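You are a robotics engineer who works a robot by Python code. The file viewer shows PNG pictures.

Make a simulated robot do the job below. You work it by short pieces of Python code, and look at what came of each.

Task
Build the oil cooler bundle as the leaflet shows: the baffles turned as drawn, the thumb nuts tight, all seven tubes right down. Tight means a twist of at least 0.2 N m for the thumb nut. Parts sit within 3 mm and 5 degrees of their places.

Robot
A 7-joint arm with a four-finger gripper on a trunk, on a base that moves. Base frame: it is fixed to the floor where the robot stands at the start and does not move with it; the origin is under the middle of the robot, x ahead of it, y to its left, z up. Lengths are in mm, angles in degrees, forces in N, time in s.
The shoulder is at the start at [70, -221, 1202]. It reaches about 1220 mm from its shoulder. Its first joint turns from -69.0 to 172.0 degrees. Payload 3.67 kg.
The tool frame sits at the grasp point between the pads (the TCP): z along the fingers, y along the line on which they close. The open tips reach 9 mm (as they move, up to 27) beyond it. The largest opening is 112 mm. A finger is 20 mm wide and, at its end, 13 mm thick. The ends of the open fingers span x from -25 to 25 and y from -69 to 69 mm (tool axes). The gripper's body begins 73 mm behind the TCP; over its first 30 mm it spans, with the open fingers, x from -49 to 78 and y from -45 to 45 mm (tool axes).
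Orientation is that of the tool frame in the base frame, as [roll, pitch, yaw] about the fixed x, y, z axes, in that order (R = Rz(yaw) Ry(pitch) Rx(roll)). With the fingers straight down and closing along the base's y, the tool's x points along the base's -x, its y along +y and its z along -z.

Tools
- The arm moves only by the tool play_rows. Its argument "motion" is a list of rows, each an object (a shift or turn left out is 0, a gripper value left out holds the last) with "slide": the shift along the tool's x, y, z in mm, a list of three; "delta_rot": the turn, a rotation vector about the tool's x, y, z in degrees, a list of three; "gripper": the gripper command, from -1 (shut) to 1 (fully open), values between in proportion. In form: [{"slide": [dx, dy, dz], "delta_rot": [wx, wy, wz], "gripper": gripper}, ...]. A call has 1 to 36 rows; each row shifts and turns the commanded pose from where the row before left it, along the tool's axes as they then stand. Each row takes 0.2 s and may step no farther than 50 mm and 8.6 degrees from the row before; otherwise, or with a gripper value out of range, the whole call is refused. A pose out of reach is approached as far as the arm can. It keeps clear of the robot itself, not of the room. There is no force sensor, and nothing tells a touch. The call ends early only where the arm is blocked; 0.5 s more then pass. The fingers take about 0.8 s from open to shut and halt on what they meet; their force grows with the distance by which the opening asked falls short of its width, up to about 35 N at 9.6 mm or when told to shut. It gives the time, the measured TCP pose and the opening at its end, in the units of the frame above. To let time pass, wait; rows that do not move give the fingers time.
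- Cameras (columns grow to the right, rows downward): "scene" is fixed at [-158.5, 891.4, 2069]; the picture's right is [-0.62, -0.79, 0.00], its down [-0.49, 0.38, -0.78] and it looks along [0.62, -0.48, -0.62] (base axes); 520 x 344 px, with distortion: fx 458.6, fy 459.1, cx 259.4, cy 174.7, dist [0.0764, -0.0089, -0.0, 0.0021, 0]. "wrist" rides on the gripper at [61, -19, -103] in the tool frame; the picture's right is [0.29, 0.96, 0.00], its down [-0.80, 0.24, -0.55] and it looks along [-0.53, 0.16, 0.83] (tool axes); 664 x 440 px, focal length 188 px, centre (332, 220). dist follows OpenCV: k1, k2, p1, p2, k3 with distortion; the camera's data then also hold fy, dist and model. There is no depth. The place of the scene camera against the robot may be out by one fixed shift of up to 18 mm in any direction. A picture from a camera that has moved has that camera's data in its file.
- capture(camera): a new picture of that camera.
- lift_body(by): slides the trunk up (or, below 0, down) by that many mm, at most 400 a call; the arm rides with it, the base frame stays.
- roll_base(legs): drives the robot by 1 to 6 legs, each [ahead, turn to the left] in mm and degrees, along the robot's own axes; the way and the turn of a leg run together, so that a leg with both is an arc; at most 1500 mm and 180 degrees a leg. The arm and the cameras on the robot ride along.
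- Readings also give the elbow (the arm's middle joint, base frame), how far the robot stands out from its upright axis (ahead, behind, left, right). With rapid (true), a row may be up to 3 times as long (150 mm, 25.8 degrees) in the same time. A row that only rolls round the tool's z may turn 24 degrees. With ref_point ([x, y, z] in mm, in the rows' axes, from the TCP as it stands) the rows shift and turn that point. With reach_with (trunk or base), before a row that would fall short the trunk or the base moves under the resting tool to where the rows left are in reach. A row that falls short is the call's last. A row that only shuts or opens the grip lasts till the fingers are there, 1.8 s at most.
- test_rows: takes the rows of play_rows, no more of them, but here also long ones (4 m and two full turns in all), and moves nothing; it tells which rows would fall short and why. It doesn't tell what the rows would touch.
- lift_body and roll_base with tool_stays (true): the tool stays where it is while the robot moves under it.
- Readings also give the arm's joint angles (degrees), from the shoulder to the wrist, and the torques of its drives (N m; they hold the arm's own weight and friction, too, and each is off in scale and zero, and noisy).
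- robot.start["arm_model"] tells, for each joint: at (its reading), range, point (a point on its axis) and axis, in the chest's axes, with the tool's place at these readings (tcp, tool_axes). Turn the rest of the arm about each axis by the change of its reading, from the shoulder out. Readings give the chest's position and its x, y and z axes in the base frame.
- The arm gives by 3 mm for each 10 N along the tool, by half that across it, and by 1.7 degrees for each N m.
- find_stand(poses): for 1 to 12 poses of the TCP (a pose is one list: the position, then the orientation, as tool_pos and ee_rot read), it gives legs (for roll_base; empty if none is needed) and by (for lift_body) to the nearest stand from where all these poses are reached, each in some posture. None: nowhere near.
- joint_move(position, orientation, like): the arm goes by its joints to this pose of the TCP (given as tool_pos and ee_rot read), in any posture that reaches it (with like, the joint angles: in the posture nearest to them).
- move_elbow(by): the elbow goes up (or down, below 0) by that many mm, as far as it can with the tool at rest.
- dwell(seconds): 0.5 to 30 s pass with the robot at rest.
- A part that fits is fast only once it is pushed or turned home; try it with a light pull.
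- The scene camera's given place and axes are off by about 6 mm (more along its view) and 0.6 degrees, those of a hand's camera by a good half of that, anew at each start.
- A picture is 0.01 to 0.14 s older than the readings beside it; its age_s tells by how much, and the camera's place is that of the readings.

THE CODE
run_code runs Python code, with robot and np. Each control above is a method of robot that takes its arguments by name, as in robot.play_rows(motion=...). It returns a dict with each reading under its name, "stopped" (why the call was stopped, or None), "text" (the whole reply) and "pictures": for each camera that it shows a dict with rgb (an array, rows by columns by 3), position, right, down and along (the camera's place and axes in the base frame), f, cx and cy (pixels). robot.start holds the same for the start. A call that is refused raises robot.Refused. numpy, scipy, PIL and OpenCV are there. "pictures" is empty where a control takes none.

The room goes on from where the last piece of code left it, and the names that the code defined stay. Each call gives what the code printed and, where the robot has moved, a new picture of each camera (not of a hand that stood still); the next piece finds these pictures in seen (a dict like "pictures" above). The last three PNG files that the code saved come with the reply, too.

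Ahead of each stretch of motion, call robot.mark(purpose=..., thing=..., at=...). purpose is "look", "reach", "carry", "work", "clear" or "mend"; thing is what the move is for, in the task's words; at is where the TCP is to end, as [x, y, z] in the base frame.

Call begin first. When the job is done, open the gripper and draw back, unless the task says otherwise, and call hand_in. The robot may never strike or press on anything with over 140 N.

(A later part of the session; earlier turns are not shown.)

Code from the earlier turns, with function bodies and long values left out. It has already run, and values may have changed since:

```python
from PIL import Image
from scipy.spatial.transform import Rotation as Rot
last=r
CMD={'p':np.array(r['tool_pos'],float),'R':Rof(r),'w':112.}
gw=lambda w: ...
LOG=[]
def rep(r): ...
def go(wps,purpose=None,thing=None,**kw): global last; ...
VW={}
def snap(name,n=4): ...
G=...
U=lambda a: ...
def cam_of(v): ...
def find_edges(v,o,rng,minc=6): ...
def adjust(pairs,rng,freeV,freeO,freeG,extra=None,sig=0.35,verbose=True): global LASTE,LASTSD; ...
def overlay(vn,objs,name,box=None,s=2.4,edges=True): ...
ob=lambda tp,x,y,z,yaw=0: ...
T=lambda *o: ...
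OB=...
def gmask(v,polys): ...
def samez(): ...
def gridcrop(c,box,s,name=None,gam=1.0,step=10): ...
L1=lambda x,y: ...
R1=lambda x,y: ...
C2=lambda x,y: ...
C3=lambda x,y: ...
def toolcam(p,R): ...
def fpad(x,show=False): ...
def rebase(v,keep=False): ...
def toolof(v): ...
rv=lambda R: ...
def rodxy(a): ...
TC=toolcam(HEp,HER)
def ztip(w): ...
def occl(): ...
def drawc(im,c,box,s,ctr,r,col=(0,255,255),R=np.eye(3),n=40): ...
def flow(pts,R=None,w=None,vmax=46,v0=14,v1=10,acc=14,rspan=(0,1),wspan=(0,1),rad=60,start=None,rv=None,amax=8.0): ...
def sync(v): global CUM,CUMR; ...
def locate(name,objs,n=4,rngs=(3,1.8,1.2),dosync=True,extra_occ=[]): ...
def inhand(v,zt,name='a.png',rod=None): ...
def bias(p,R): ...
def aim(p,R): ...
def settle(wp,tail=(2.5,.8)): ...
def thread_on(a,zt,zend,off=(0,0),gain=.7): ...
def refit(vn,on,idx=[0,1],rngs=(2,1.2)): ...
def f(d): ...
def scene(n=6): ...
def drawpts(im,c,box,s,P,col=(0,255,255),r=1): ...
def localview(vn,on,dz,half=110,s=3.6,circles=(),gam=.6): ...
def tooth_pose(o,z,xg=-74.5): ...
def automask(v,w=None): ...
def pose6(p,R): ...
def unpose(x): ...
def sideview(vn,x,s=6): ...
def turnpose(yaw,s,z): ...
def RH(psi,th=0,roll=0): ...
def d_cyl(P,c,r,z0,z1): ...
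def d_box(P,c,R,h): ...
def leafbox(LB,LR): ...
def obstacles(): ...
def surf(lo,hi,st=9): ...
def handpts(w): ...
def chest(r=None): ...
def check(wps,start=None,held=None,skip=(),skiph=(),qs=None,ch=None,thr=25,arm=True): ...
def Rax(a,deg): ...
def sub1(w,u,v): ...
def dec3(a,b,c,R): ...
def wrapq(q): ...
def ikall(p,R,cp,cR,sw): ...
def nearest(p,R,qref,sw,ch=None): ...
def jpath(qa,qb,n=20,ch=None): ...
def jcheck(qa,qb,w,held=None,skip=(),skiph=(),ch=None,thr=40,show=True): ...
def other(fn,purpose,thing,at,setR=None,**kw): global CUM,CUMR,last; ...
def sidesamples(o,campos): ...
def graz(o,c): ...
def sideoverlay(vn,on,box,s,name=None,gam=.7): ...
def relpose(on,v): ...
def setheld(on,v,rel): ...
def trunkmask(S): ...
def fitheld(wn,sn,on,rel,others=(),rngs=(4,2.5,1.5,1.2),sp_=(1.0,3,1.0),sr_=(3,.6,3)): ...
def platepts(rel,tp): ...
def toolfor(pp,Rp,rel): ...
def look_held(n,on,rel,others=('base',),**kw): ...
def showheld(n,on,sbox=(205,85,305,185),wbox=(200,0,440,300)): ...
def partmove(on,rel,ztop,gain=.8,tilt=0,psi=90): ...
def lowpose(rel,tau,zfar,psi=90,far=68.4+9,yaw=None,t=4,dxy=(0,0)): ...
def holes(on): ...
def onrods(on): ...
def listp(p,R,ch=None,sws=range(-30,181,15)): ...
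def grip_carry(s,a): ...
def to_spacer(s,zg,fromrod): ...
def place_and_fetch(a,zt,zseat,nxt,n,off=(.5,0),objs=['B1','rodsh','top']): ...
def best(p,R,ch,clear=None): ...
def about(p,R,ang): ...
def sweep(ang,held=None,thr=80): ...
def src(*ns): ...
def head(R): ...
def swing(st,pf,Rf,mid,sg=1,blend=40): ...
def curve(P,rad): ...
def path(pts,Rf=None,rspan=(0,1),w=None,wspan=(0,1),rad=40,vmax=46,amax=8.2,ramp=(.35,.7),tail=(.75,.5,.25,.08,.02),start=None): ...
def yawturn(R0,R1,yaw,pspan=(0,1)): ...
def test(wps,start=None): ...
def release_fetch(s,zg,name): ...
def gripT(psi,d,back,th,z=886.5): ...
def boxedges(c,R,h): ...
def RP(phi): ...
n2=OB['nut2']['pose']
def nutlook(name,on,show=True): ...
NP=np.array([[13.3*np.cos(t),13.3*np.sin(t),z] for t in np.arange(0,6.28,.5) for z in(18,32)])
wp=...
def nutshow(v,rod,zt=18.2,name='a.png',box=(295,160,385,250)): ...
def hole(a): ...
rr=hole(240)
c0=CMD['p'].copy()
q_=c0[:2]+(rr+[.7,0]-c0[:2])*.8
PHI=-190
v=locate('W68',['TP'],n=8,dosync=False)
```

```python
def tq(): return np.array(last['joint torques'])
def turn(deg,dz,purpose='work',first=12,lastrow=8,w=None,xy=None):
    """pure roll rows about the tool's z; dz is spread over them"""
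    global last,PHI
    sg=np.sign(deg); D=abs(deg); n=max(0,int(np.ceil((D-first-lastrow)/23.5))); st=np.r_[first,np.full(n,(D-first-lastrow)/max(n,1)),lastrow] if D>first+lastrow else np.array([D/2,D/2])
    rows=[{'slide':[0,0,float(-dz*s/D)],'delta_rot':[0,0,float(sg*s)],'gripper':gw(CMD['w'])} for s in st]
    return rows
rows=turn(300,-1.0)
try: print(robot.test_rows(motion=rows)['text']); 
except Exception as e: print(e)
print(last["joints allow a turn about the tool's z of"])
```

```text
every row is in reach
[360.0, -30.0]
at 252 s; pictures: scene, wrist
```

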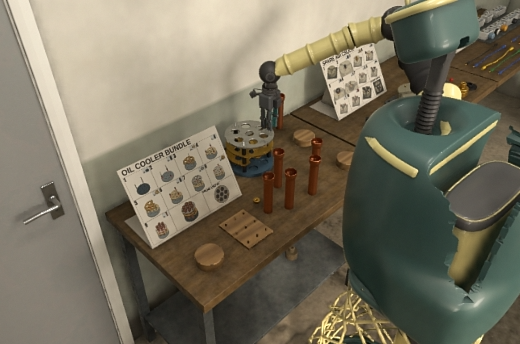

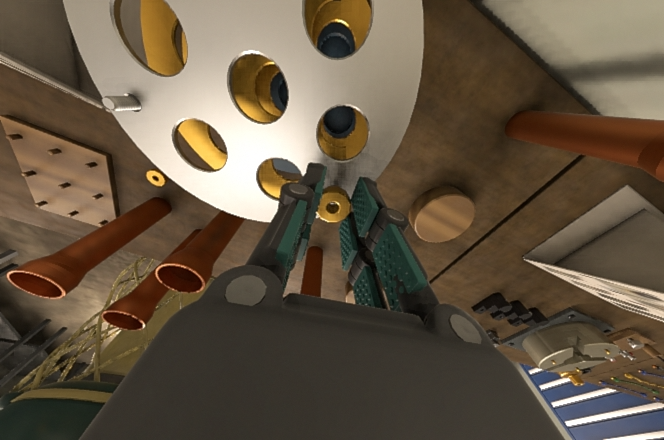

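```python
def play(rows,purpose,thing,**kw):
    global last
    p,R,w=CMD['p'].copy(),CMD['R'].copy(),CMD['w']
    for r_ in rows:
        p=p+R@np.array(r_.get('slide',[0,0,0])); R=R@Rot.from_rotvec(np.radians(r_.get('delta_rot',[0,0,0]))).as_matrix()
        if 'gripper' in r_: w=(r_['gripper']+1)*56
    robot.mark(purpose=purpose,thing=thing,at=[round(float(x),1) for x in p])
    r=robot.play_rows(motion=rows,**kw); last=r; CMD.update(p=p,R=R,w=w); rep(r); LOG.append((dict(CMD),{k:v for k,v in r.items() if k!='pictures'}))
    if r['stopped']: print(r['text'])
    return r
def roll(deg,first=12,lastrow=10):
    sg=np.sign(deg); D=abs(deg); n=max(0,int(np.ceil((D-first-lastrow)/23.8))); st=np.r_[first,np.full(n,(D-first-lastrow)/max(n,1)),lastrow] if D>first+lastrow+5 else np.array([D/2,D/2])
    return [{'delta_rot':[0,0,float(sg*s)]} for s in st]
play([{'slide':[0,0,2.5]},{'slide':[0,0,0]}],'work','thumb nut')
v=locate('W69',['TP'],n=6,dosync=False); print()
play(roll(305),'work','thumb nut')
v=locate('W70',['TP'],n=8,dosync=False); print(); print(rr-toolof(v)[0][:2])
nutshow(v,rr);
```

```text
t 252.8 pos [1123.1, -150.8, 1046.0] rot [179.9, -0.1, 16.5] w 25.4 | err [-0.09 -1.13 -1.  ] [-0.07 -0.12 -0.2 ] | stopped None
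   q [110.9, 37.1, 51.7, 94.1, -73.9, -64.6, -144.3] tq [45.06, -4.53, 21.57, -5.48, 0.0, -0.12, -0.13] elbow [826.1, -473.7, 1466.6] chest [306.2, -0.5, 1332.9]
W69 TP:121,0.21
  tool [1123.18 -150.36 1047.14] [179.81  -0.06  16.64] d [-0.1   0.13  0.64 -0.09 -0.04  0.07] -cmd [-0.01 -0.69  0.14] [-0.17 -0.11 -0.06] 
t 256.0 pos [1122.7, -149.3, 1046.5] rot [-179.9, 0.2, 71.4] w 25.4 | err [-0.49  0.37 -0.5 ] [-0.16  0.16 -0.3 ] | stopped None
   q [128.9, 7.7, 9.0, 93.9, -19.9, -37.4, 128.9] tq [45.38, -2.06, 6.72, -15.34, 0.12, 0.02, -0.16] elbow [817.0, -248.2, 1630.8] chest [306.8, -0.9, 1333.8]
W70 TP:115,0.23
  tool [1122.68 -148.84 1046.47] [-179.78    0.19   71.59] d [-0.26  0.18 -0.44  0.01  0.13  0.16] -cmd [-0.51  0.83 -0.53] [-0.11  0.27 -0.11] 
[-0.1  -0.98]
at 256 s; pictures: scene, wrist, a.png
```

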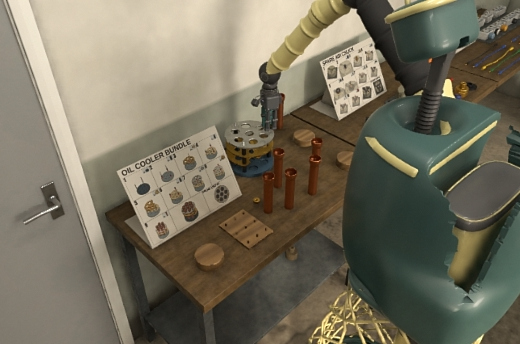

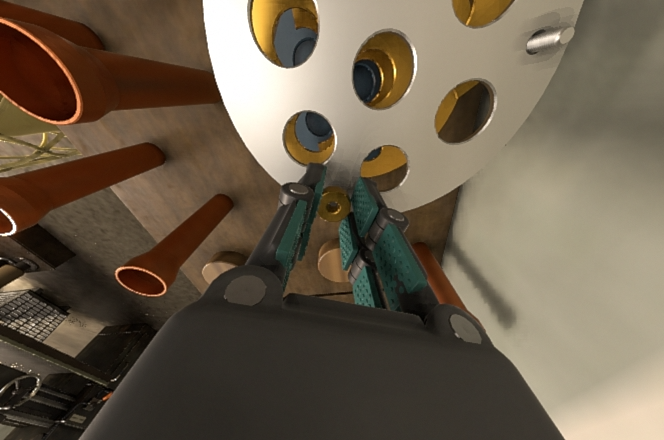

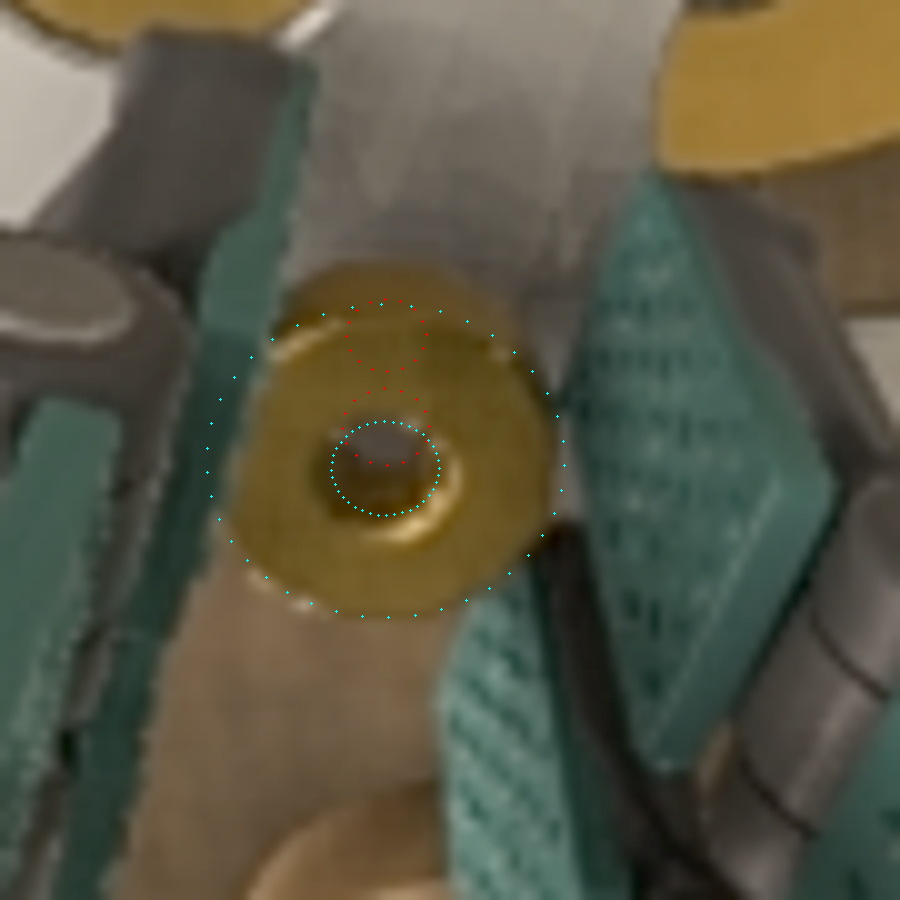

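```python
play([{'slide':[0,0,1.5]},{'slide':[0,0,1.5]},{'slide':[0,0,0]}],'work','thumb nut')
v=locate('W71',['TP'],n=8,dosync=False); print(); print(rr-toolof(v)[0][:2])
nutshow(v,rr);
```

```text
t 256.8 pos [1122.9, -148.8, 1044.6] rot [-179.8, 0.1, 71.7] w 25.4 | err [-0.29  0.87  0.6 ] [-0.03  0.22 -0.  ] | stopped None
   q [128.6, 7.8, 9.0, 93.8, -20.0, -37.3, 128.6] tq [46.34, -0.83, 5.34, -15.41, -0.01, -0.02, -0.24] elbow [820.5, -248.3, 1629.7] chest [306.7, -0.6, 1333.8]
W71 TP:112,0.21
  tool [1123.01 -148.79 1043.76] [-179.72    0.17   71.74] d [ 0.11  0.07 -0.27 -0.06  0.1   0.06] -cmd [-0.18  0.88 -0.24] [-0.07  0.32  0.04] 
[-0.44 -1.03]
at 257 s; pictures: scene, wrist, a.png
```

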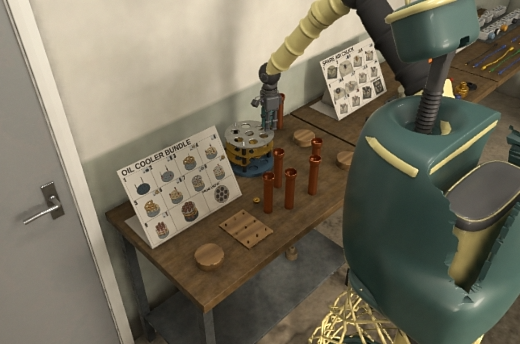

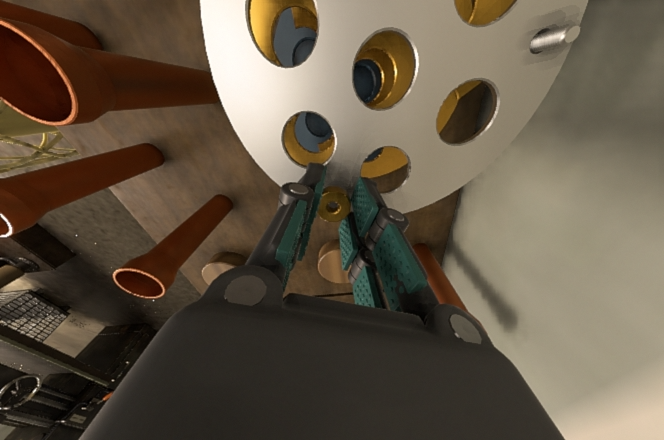

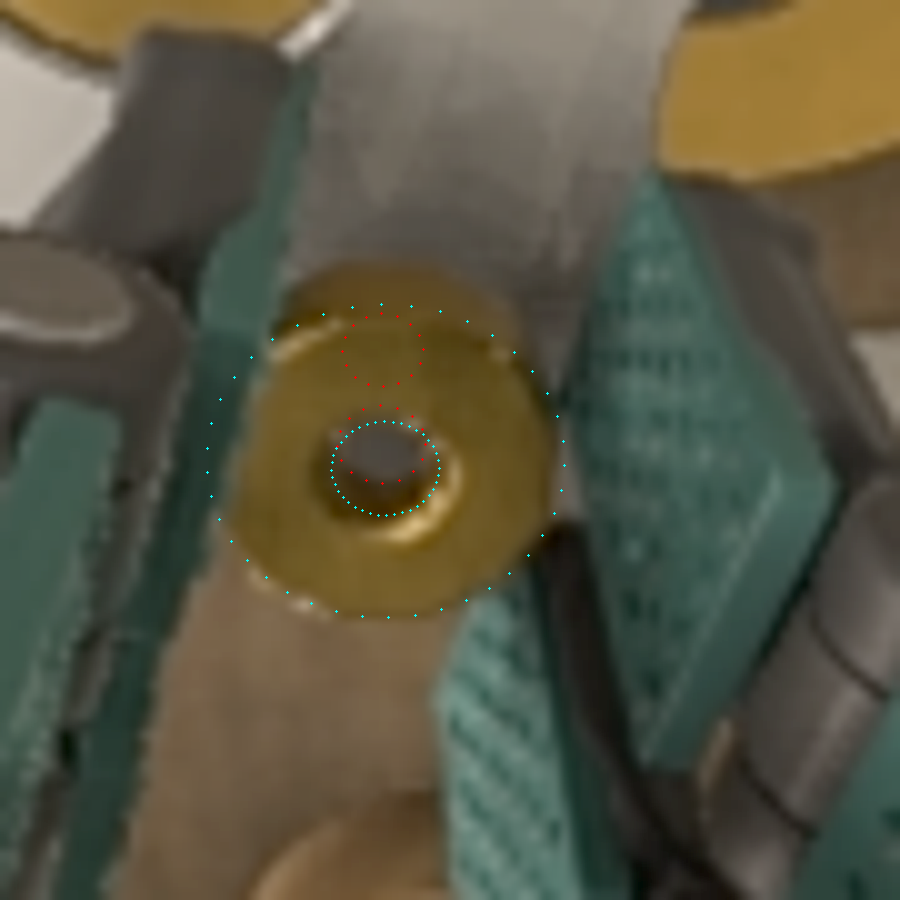

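```python
for k in range(2):
    play([{'slide':[0,0,2]},{'slide':[0,0,2]},{'slide':[0,0,0]}],'work','thumb nut')
    v=locate('W72',['TP'],n=8,dosync=False); dz=toolof(v)[0][2]-CMD['p'][2]; print('\n lag',dz)
    if dz>1.3: break
nutshow(v,rr);
```

```text
t 257.5 pos [1123.7, -148.4, 1041.1] rot [-180.0, 0.0, 71.7] w 25.4 | err [0.51 1.27 1.1 ] [0. 0. 0.] | stopped None
   q [128.5, 7.8, 8.9, 93.9, -20.0, -36.8, 128.6] tq [43.37, -1.64, 6.26, -13.05, 0.18, -0.8, -0.15] elbow [822.7, -244.8, 1630.7] chest [306.7, -0.7, 1333.9]
W72 TP:117,0.19
  tool [1123.27 -149.3  1041.43] [-179.9     0.15   71.78] d [-0.26 -0.33  0.01 -0.09  0.12  0.01] -cmd [0.08 0.37 1.43] [-0.11  0.15  0.08] 
 lag 1.4339376500252001
at 258 s; pictures: scene, wrist, a.png
```

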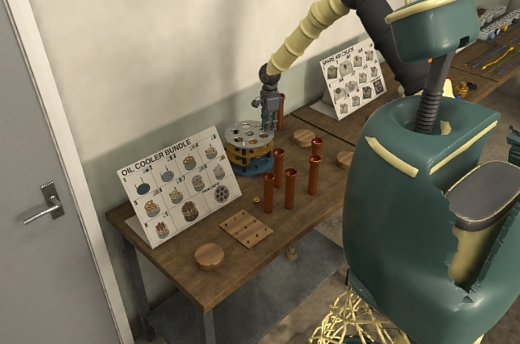

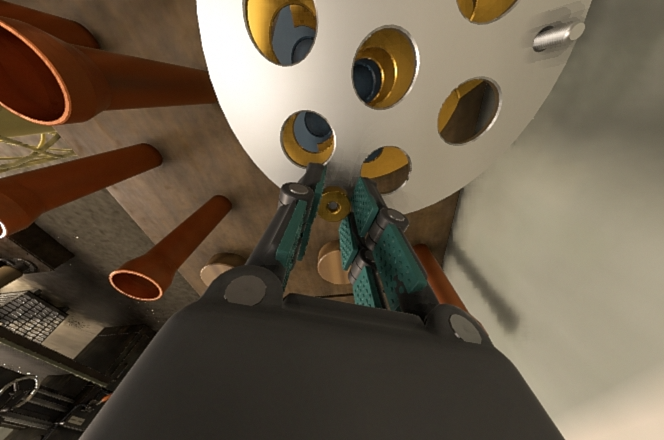

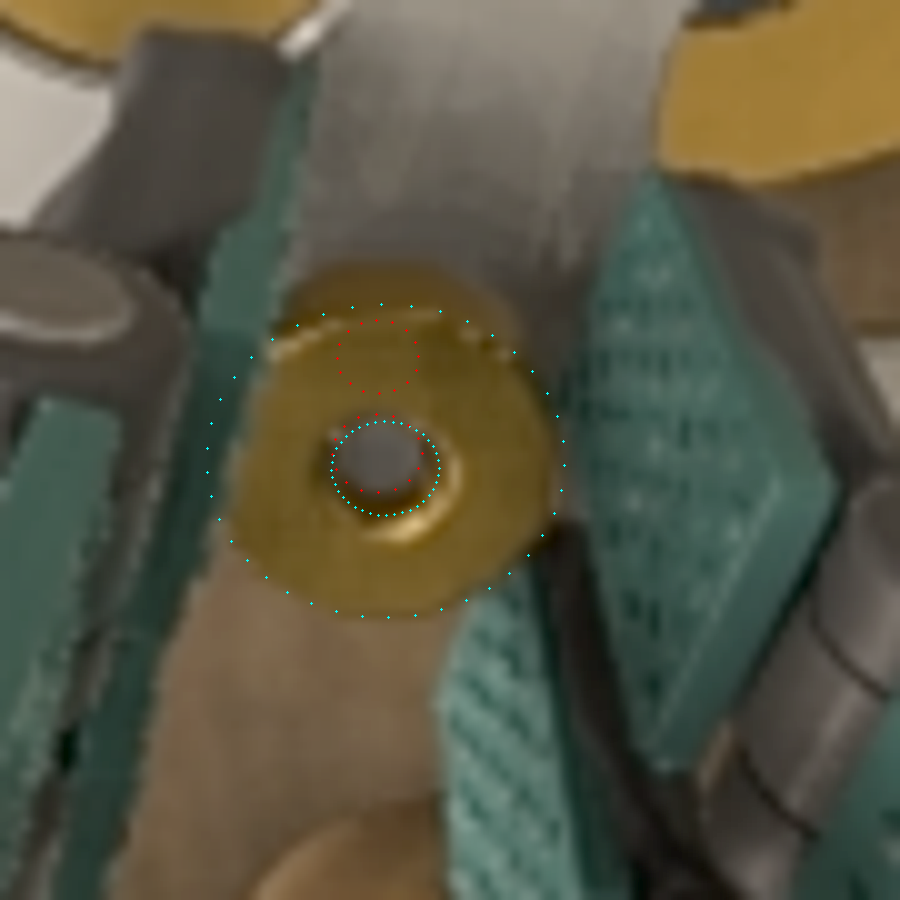

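```python
print(last["joints allow a turn about the tool's z of"])
play([{'gripper':gw(38)}]+roll(-320),'work','thumb nut')
v=locate('W73',['TP'],n=8,dosync=False); print(); print(rr-toolof(v)[0][:2],last["joints allow a turn about the tool's z of"])
OB['N240h']=dict(type='nut',pose=np.r_[rr,1023,0,0,0.])
refit('W73','N240h',idx=[2],rngs=(3,2,1.2))
def nutover(v,on,rod,name='a.png',box=(295,160,385,250)):
    im=gridcrop(v,box,10,gam=.7); c=cam_of(v); P=OB[on]['pose'][:3]; drawc(im,c,box,10,P,13.3); drawc(im,c,box,10,P,4); drawc(im,c,box,10,[*rod,1020],3.4,(255,0,0),n=16)
    if name: Image.fromarray(im).save(name)
    return im
nutover(v,'N240h',rr);
```

```text
[90.0, -330.0]
t 261.4 pos [1121.7, -150.1, 1038.9] rot [179.9, 0.2, 31.5] w 38.0 | err [-1.49 -0.43 -1.1 ] [-0.19  0.12 -0.2 ] | stopped None
   q [109.1, 37.7, 53.5, 93.9, -75.3, -65.7, -158.8] tq [45.0, -3.48, 21.54, -6.54, 0.0, 0.21, -0.2] elbow [827.1, -478.0, 1451.2] chest [305.7, -1.5, 1332.0]
W73 TP:104,0.23
  tool [1122.41 -149.81 1038.97] [179.84   0.2   31.59] d [ 0.27  0.07 -0.71 -0.04 -0.05  0.06] -cmd [-0.78 -0.14 -1.03] [-0.24  0.08 -0.11] 
[ 0.17 -0.02] [360.0, -10.0]
refit N240h [1122.58 -149.82 1022.86    0.      0.      0.  ] [ 0.    0.   -0.14  0.    0.    0.  ] {('W73', 'N240h'): (13, 0.22)}
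at 261 s; pictures: scene, wrist, a.png
```

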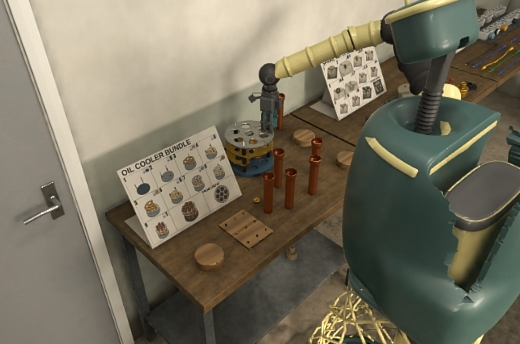

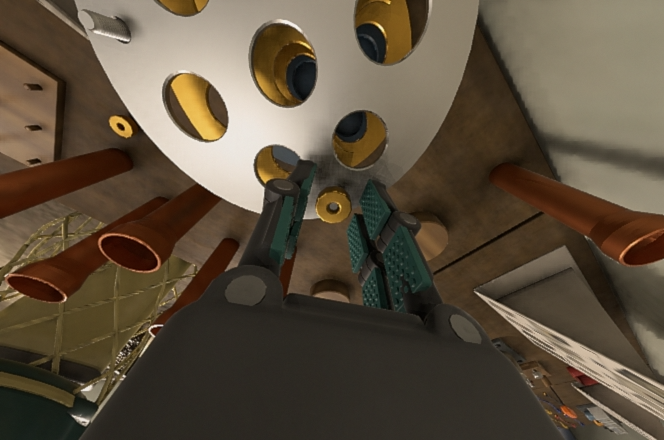

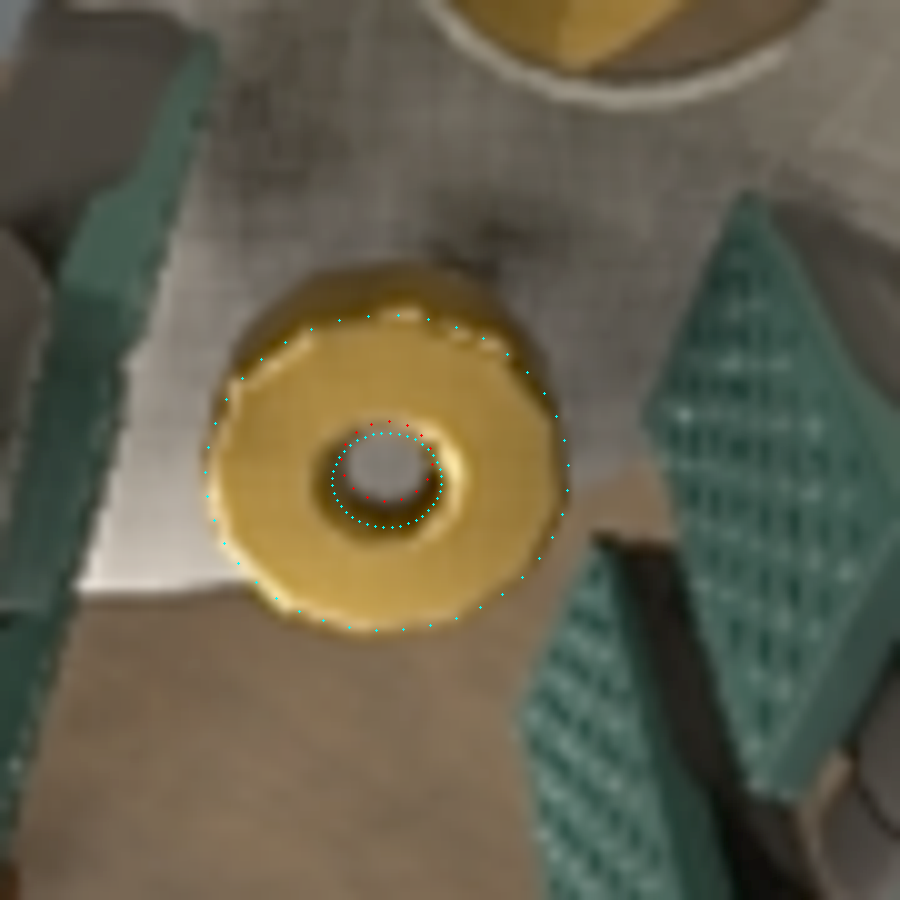

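```python
def nutz(name,on,rod,show=True):
    v=locate(name,['TP'],n=8,dosync=False); print()
    b=OB[on]['pose'][2]; OB[on]['pose'][:2]=rod
    for rg in(3,2,1.2): out=adjust([(name,on)],rg,{},{on:[2]},[],verbose=False)
    p=toolof(v)[0]; print('  nut top',round(OB[on]['pose'][2],2),'change',round(OB[on]['pose'][2]-b,2),out,'| tcp above it',round(p[2]-OB[on]['pose'][2],1),'off',rod-p[:2])
    if show: nutover(v,on,rod)
    return v
play([{'gripper':gw(27)},{'gripper':gw(19)},{'slide':[0,0,1.2]}]+roll(330),'work','thumb nut')
v=nutz('W74','N240h',rr)
```

```text
t 265.9 pos [1122.9, -149.2, 1038.3] rot [-179.9, 0.4, 61.0] w 25.1 | err [-0.29  0.47 -0.5 ] [-0.3   0.28 -0.7 ] | stopped None
   q [128.9, 0.1, 1.1, 93.7, -2.0, -35.6, 125.7] tq [45.05, -0.31, 2.26, -15.85, 0.24, -0.06, -0.1] elbow [818.0, -182.5, 1630.5] chest [305.3, -1.0, 1331.8]
W74 TP:86,0.18
  tool [1121.94 -149.08 1038.59] [-179.62    0.5    61.1 ] d [-1.09  0.17  0.22  0.05  0.27  0.08] -cmd [-1.25  0.59 -0.21] [-0.26  0.57 -0.6 ] 
  nut top 1022.22 change -0.65 {('W74', 'N240h'): (6, 0.66)} | tcp above it 16.4 off [ 0.64 -0.74]
at 266 s; pictures: scene, wrist, a.png
```

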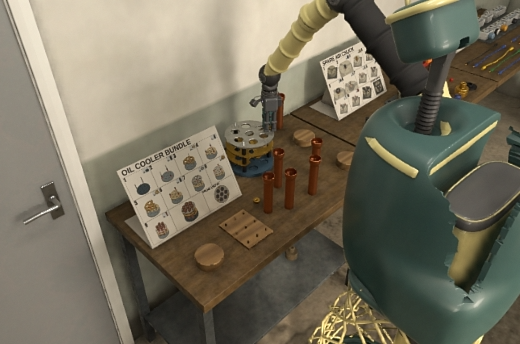

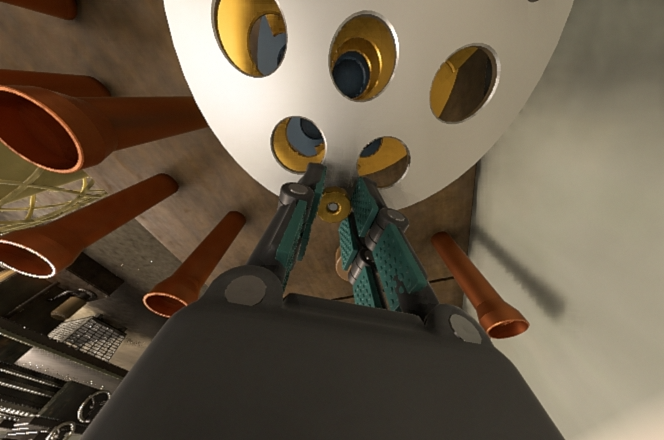

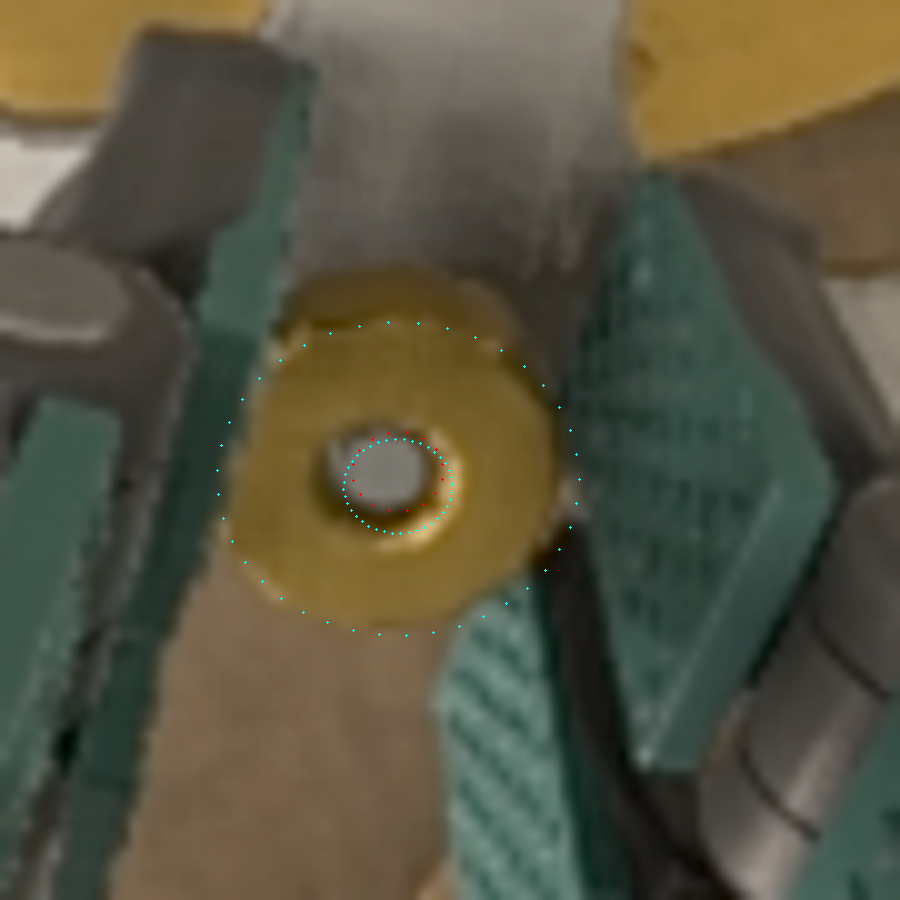

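```python
OB['N240h']['pose'][2]=1022.86
play([{'gripper':gw(38)}]+roll(-330),'work','thumb nut')
v=nutz('W75','N240h',rr)
play([{'gripper':gw(27)},{'gripper':gw(19)},{'slide':[0,0,1.0]}]+roll(330),'work','thumb nut')
v=locate('W76',['TP'],n=8,dosync=False); im=nutover(v,'N240h',rr,'b.png')
```

```text
t 269.7 pos [1123.2, -148.4, 1038.6] rot [179.8, 0.2, 31.5] w 38.0 | err [ 0.01  1.27 -0.2 ] [-0.28  0.07 -0.2 ] | stopped None
   q [110.5, 36.5, 50.8, 93.8, -73.9, -63.7, -159.2] tq [46.3, -4.14, 21.49, -8.04, -0.01, 0.22, -0.18] elbow [832.0, -467.9, 1464.6] chest [305.0, -1.7, 1334.7]
W75 TP:110,0.18
  tool [1123.19 -149.3  1037.93] [179.69   0.22  31.66] d [ 0.02 -0.33 -0.11 -0.07 -0.03  0.1 ] -cmd [ 0.    0.37 -0.87] [-0.38  0.02 -0.04] 
  nut top 1021.32 change -1.54 {('W75', 'N240h'): (14, 0.28)} | tcp above it 16.6 off [-0.61 -0.52]
t 274.2 pos [1123.6, -149.4, 1036.3] rot [-179.9, 0.3, 61.1] w 24.4 | err [ 0.41  0.27 -1.5 ] [-0.22  0.23 -0.6 ] | stopped None
   q [128.7, -4.6, -3.6, 93.7, 9.4, -35.6, 117.1] tq [47.2, 0.34, 0.66, -16.21, 0.49, -0.15, -0.3] elbow [818.1, -142.5, 1628.7] chest [305.6, -0.8, 1332.9]
W76 TP:96,0.27
  tool [1122.16 -149.32 1036.41] [-179.67    0.39   61.19] d [-0.75  0.44 -0.15  0.05  0.24  0.11] -cmd [-1.03  0.35 -1.39] [-0.19  0.48 -0.51]
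at 274 s; pictures: scene, wrist, a.png, b.png
```

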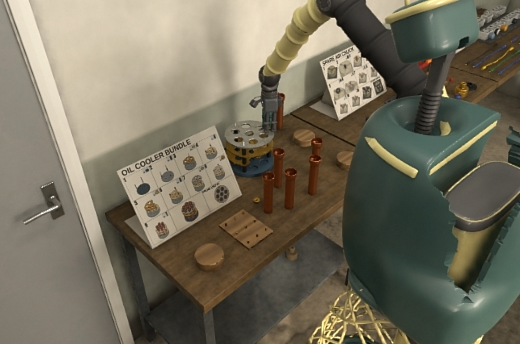

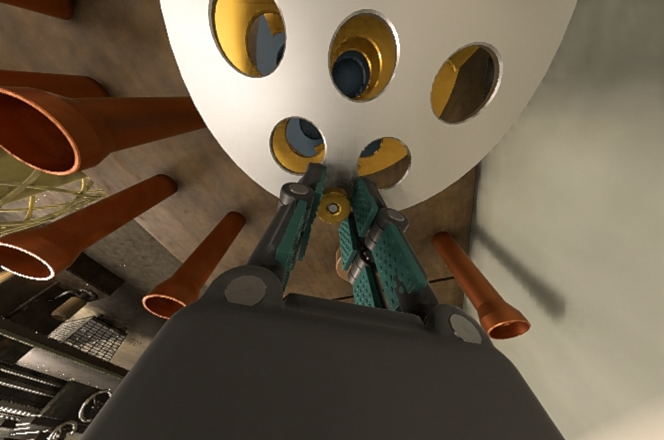

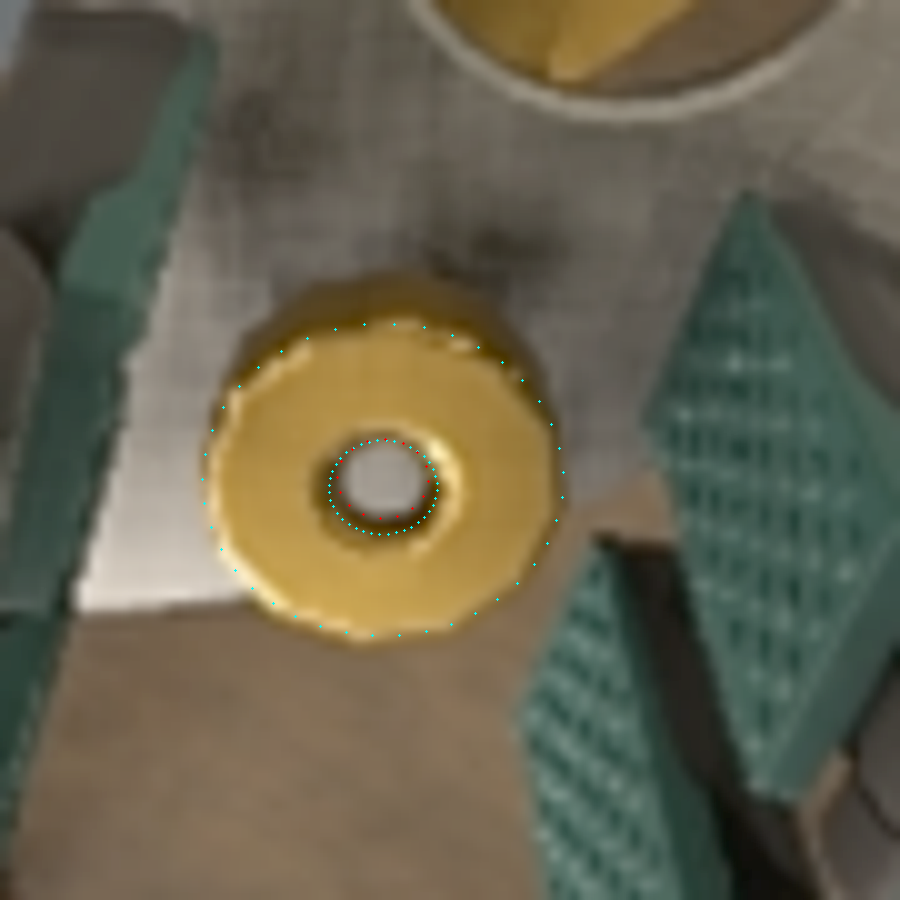

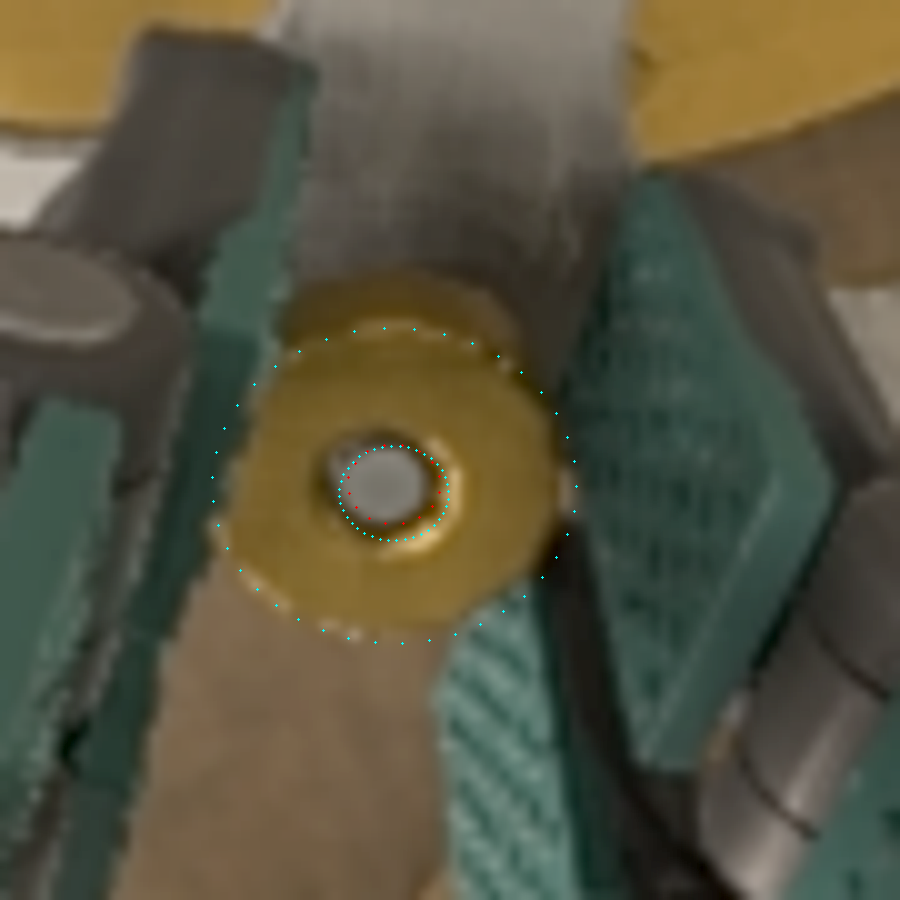

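```python
def back(deg,name,on,rod):
    play([{'gripper':gw(38)}]+roll(-deg),'work','thumb nut'); return nutz(name,on,rod)
def stroke(deg,dz=1.0,w=19,xy=(0,0)):
    return play([{'gripper':gw(27),'slide':(CMD['R'].T@np.r_[xy,0]).tolist()},{'gripper':gw(w)},{'slide':[0,0,dz]}]+roll(deg),'work','thumb nut')
v=back(330,'W77','N240h',rr)
stroke(330,.8)
v=locate('W78',['TP'],n=8,dosync=False); im=nutover(v,'N240h',rr,'b.png')
```

```text
t 278.1 pos [1122.7, -149.1, 1038.4] rot [179.8, 0.3, 31.5] w 37.5 | err [-0.49  0.57  0.6 ] [-0.33  0.15 -0.2 ] | stopped None
   q [112.5, 35.3, 47.8, 93.9, -71.5, -61.8, -160.0] tq [43.82, -3.88, 20.22, -8.82, 0.1, -0.02, -0.11] elbow [827.0, -459.6, 1480.2] chest [305.4, -0.7, 1333.4]
W77 TP:112,0.22
  tool [1122.8  -149.41 1038.04] [179.77   0.31  31.58] d [-0.07 -0.04 -0.33 -0.03 -0.01  0.04] -cmd [-0.39  0.26  0.24] [-0.36  0.15 -0.12] 
  nut top 1020.18 change -1.14 {('W77', 'N240h'): (14, 0.3)} | tcp above it 17.9 off [-0.22 -0.41]
t 282.3 pos [1122.5, -149.8, 1035.6] rot [-179.9, 0.1, 61.3] w 24.8 | err [-0.69 -0.13 -1.4 ] [-0.04  0.14 -0.4 ] | stopped None
   q [128.8, -3.3, -2.4, 93.8, 6.8, -35.3, 118.7] tq [45.51, -0.98, 1.25, -17.19, 0.28, -0.28, -0.36] elbow [817.0, -154.2, 1628.3] chest [305.5, -0.9, 1332.4]
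W78 TP:102,0.30
  tool [1122.28 -149.92 1035.62] [-179.77    0.1    61.42] d [-0.32 -0.14  0.08  0.06  0.12  0.1 ] -cmd [-0.91 -0.25 -1.38] [ 0.02  0.25 -0.28]
at 282 s; pictures: scene, wrist, a.png, b.png
```

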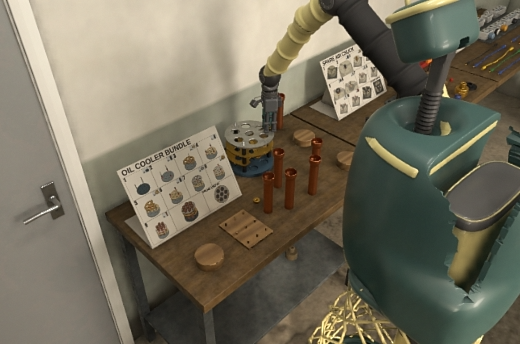

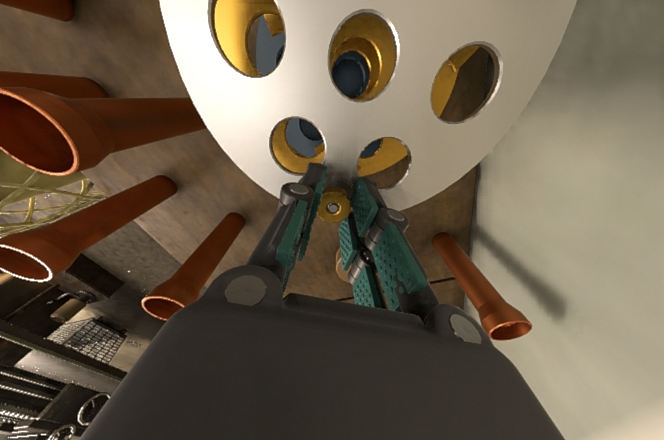

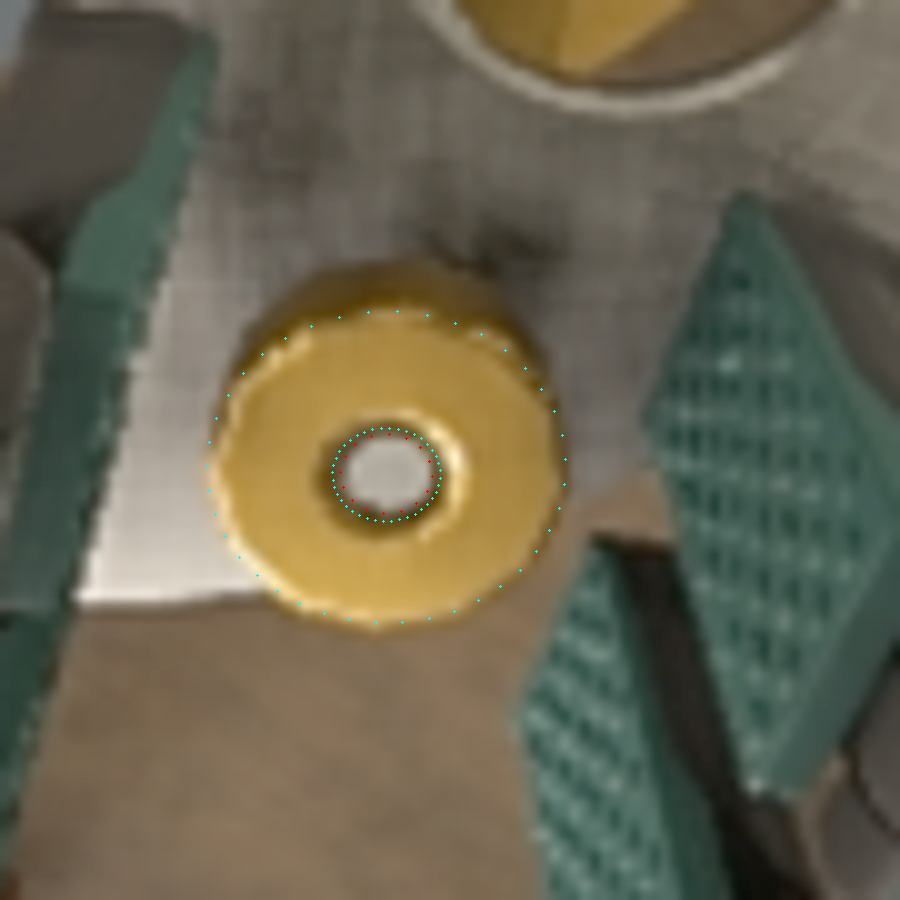

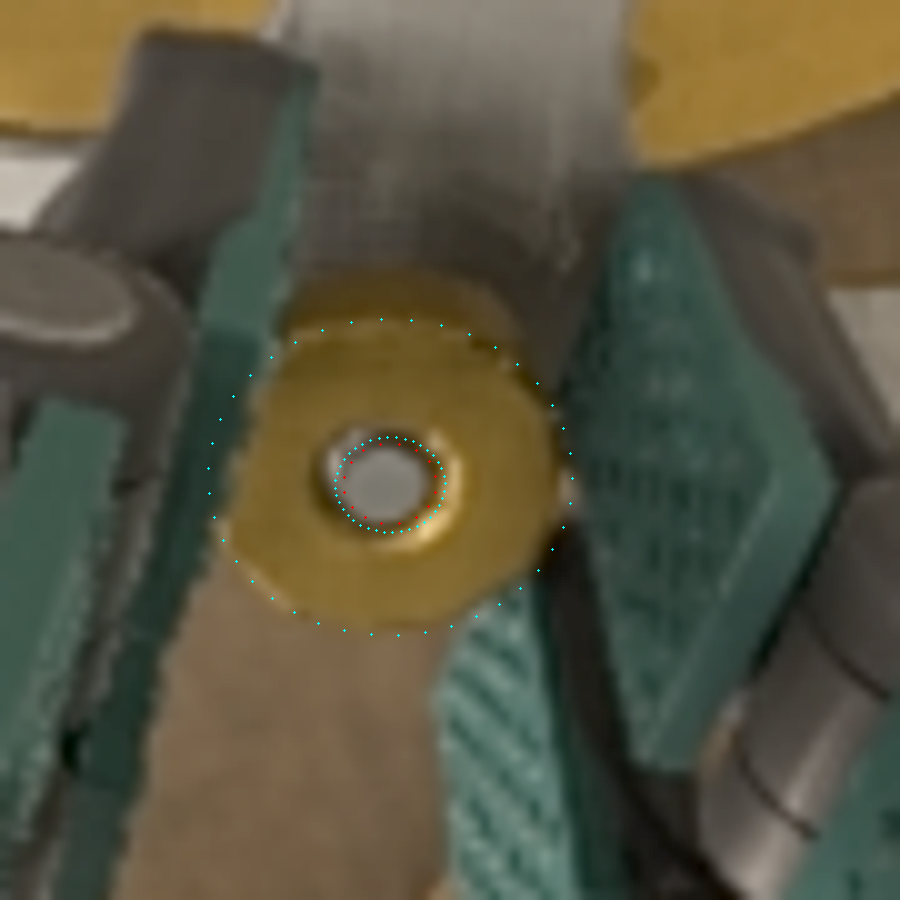

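```python
def t7(n=8):
    a=np.array([robot.capture(camera='wrist').get('joint torques',[np.nan]*7) for _ in range(n)]); return a[:,6]
print('gripped, free:',t7())
v=back(330,'W79','N240h',rr)
print('open:',t7())
stroke(200,.8); print(t7())
v=locate('W80',['TP'],n=8,dosync=False); im=nutover(v,'N240h',rr,'b.png')
```

```text
gripped, free: [nan nan nan nan nan nan nan nan]
t 286.3 pos [1123.0, -148.1, 1037.4] rot [179.8, 0.2, 31.6] w 37.4 | err [-0.19  1.57  0.4 ] [-0.28  0.07 -0.1 ] | stopped None
   q [112.0, 35.5, 48.2, 93.8, -72.2, -61.9, -160.0] tq [43.65, -5.23, 21.17, -7.22, 0.01, 0.04, -0.2] elbow [831.0, -461.0, 1476.8] chest [305.4, -0.9, 1334.3]
W79 TP:103,0.22
  tool [1122.63 -149.94 1036.02] [179.67   0.25  31.61] d [-0.48 -0.67 -0.6  -0.12  0.04 -0.04] -cmd [-0.56 -0.27 -0.98] [-0.41  0.04 -0.09] 
  nut top 1019.03 change -1.14 {('W79', 'N240h'): (14, 0.21)} | tcp above it 17.0 off [-0.05  0.12]
open: [nan nan nan nan nan nan nan nan]
t 289.7 pos [1123.4, -150.5, 1035.5] rot [-179.9, -0.2, -168.7] w 24.8 | err [ 0.21 -0.83 -0.7 ] [-0.14  0.18 -0.4 ] | stopped None
   q [125.3, 18.1, 20.5, 93.7, -42.1, -42.9, 24.5] tq [44.88, -5.06, 11.92, -11.37, 0.16, -0.43, -0.02] elbow [831.8, -331.0, 1591.0] chest [305.7, -0.6, 1332.1]
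[nan nan nan nan nan nan nan nan]
W80 TP:113,0.20
  tool [1122.77 -149.62 1035.3 ] [-179.86   -0.37 -168.55] d [-0.33  0.2  -0.56 -0.05  0.09  0.14] -cmd [-0.42  0.05 -0.9 ] [-0.22  0.34 -0.25]
at 290 s; pictures: scene, wrist, a.png, b.png
```

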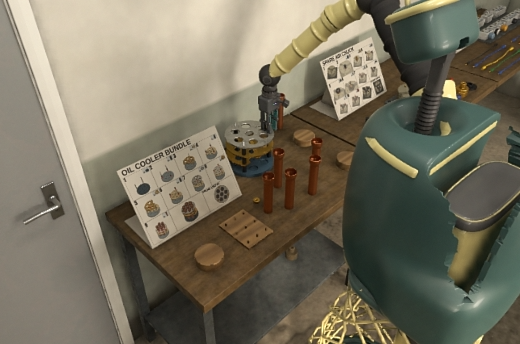

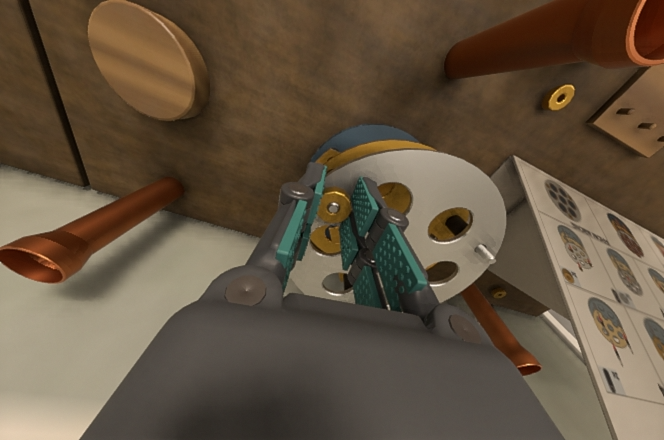

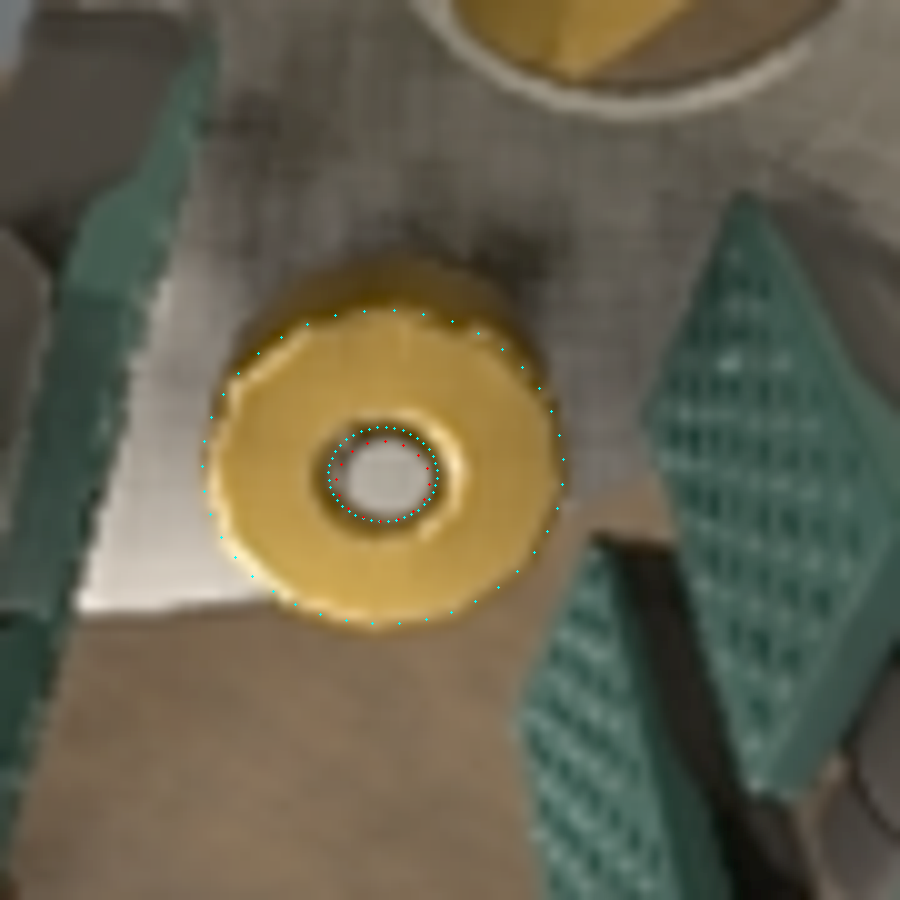

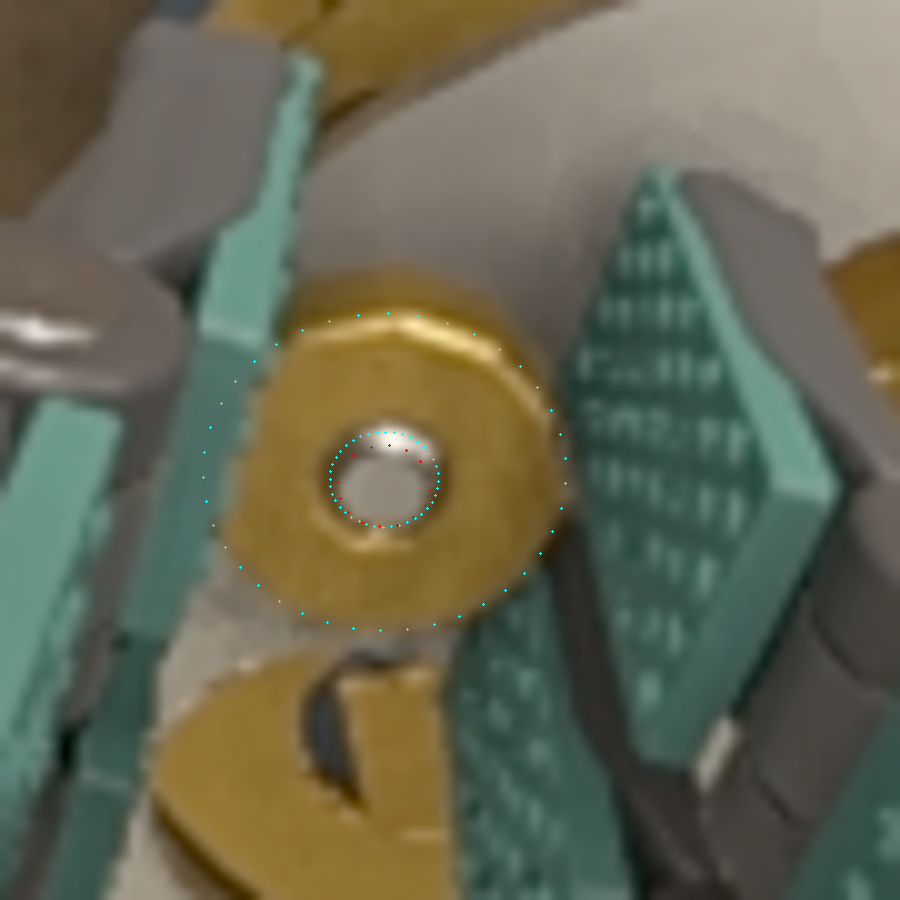

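```python
for k in range(3):
    play(roll(55),'work','thumb nut')
    if last['joint torques'][6]>.2: break
print(last["joints allow a turn about the tool's z of"])
v=locate('W81',['TP'],n=8,dosync=False); im=nutover(v,'N240h',rr,'b.png')
```

```text
t 290.9 pos [1123.4, -150.6, 1035.2] rot [-179.9, -0.2, 136.4] w 24.8 | err [ 0.21 -0.93 -1.  ] [ 0.06  0.21 -0.3 ] | stopped None
   q [127.6, 9.4, 10.6, 93.7, -23.7, -37.3, 66.5] tq [45.81, -2.53, 8.87, -15.59, 0.28, 0.36, -0.24] elbow [828.7, -262.3, 1617.9] chest [306.9, -1.8, 1334.3]
t 292.1 pos [1123.3, -150.5, 1035.0] rot [-179.9, 0.3, 81.2] w 24.8 | err [ 0.11 -0.83 -1.2 ] [-0.28  0.14 -0.5 ] | stopped None
   q [128.6, 0.6, 1.6, 93.7, -3.3, -35.1, 106.5] tq [48.44, -0.19, 0.85, -18.26, 0.03, -0.09, -0.23] elbow [820.6, -184.0, 1631.0] chest [307.1, -1.6, 1333.9]
t 293.4 pos [1124.0, -149.2, 1035.6] rot [-179.9, 0.3, 26.2] w 24.8 | err [ 0.81  0.47 -0.6 ] [-0.04  0.31 -0.5 ] | stopped None
   q [128.1, -8.3, -7.5, 93.6, 18.6, -36.6, 145.0] tq [49.68, 1.07, -3.17, -16.89, 0.18, -0.08, -0.17] elbow [813.0, -110.0, 1626.1] chest [307.2, -2.1, 1333.9]
[40.0, -360.0]
W81 TP:106,0.22
  tool [1123.37 -149.72 1034.59] [-179.93    0.35   26.32] d [-0.88 -0.17 -0.97 -0.07  0.02  0.12] -cmd [ 0.18 -0.05 -1.61] [-0.09  0.34 -0.39]
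at 293 s; pictures: scene, wrist, b.png
```

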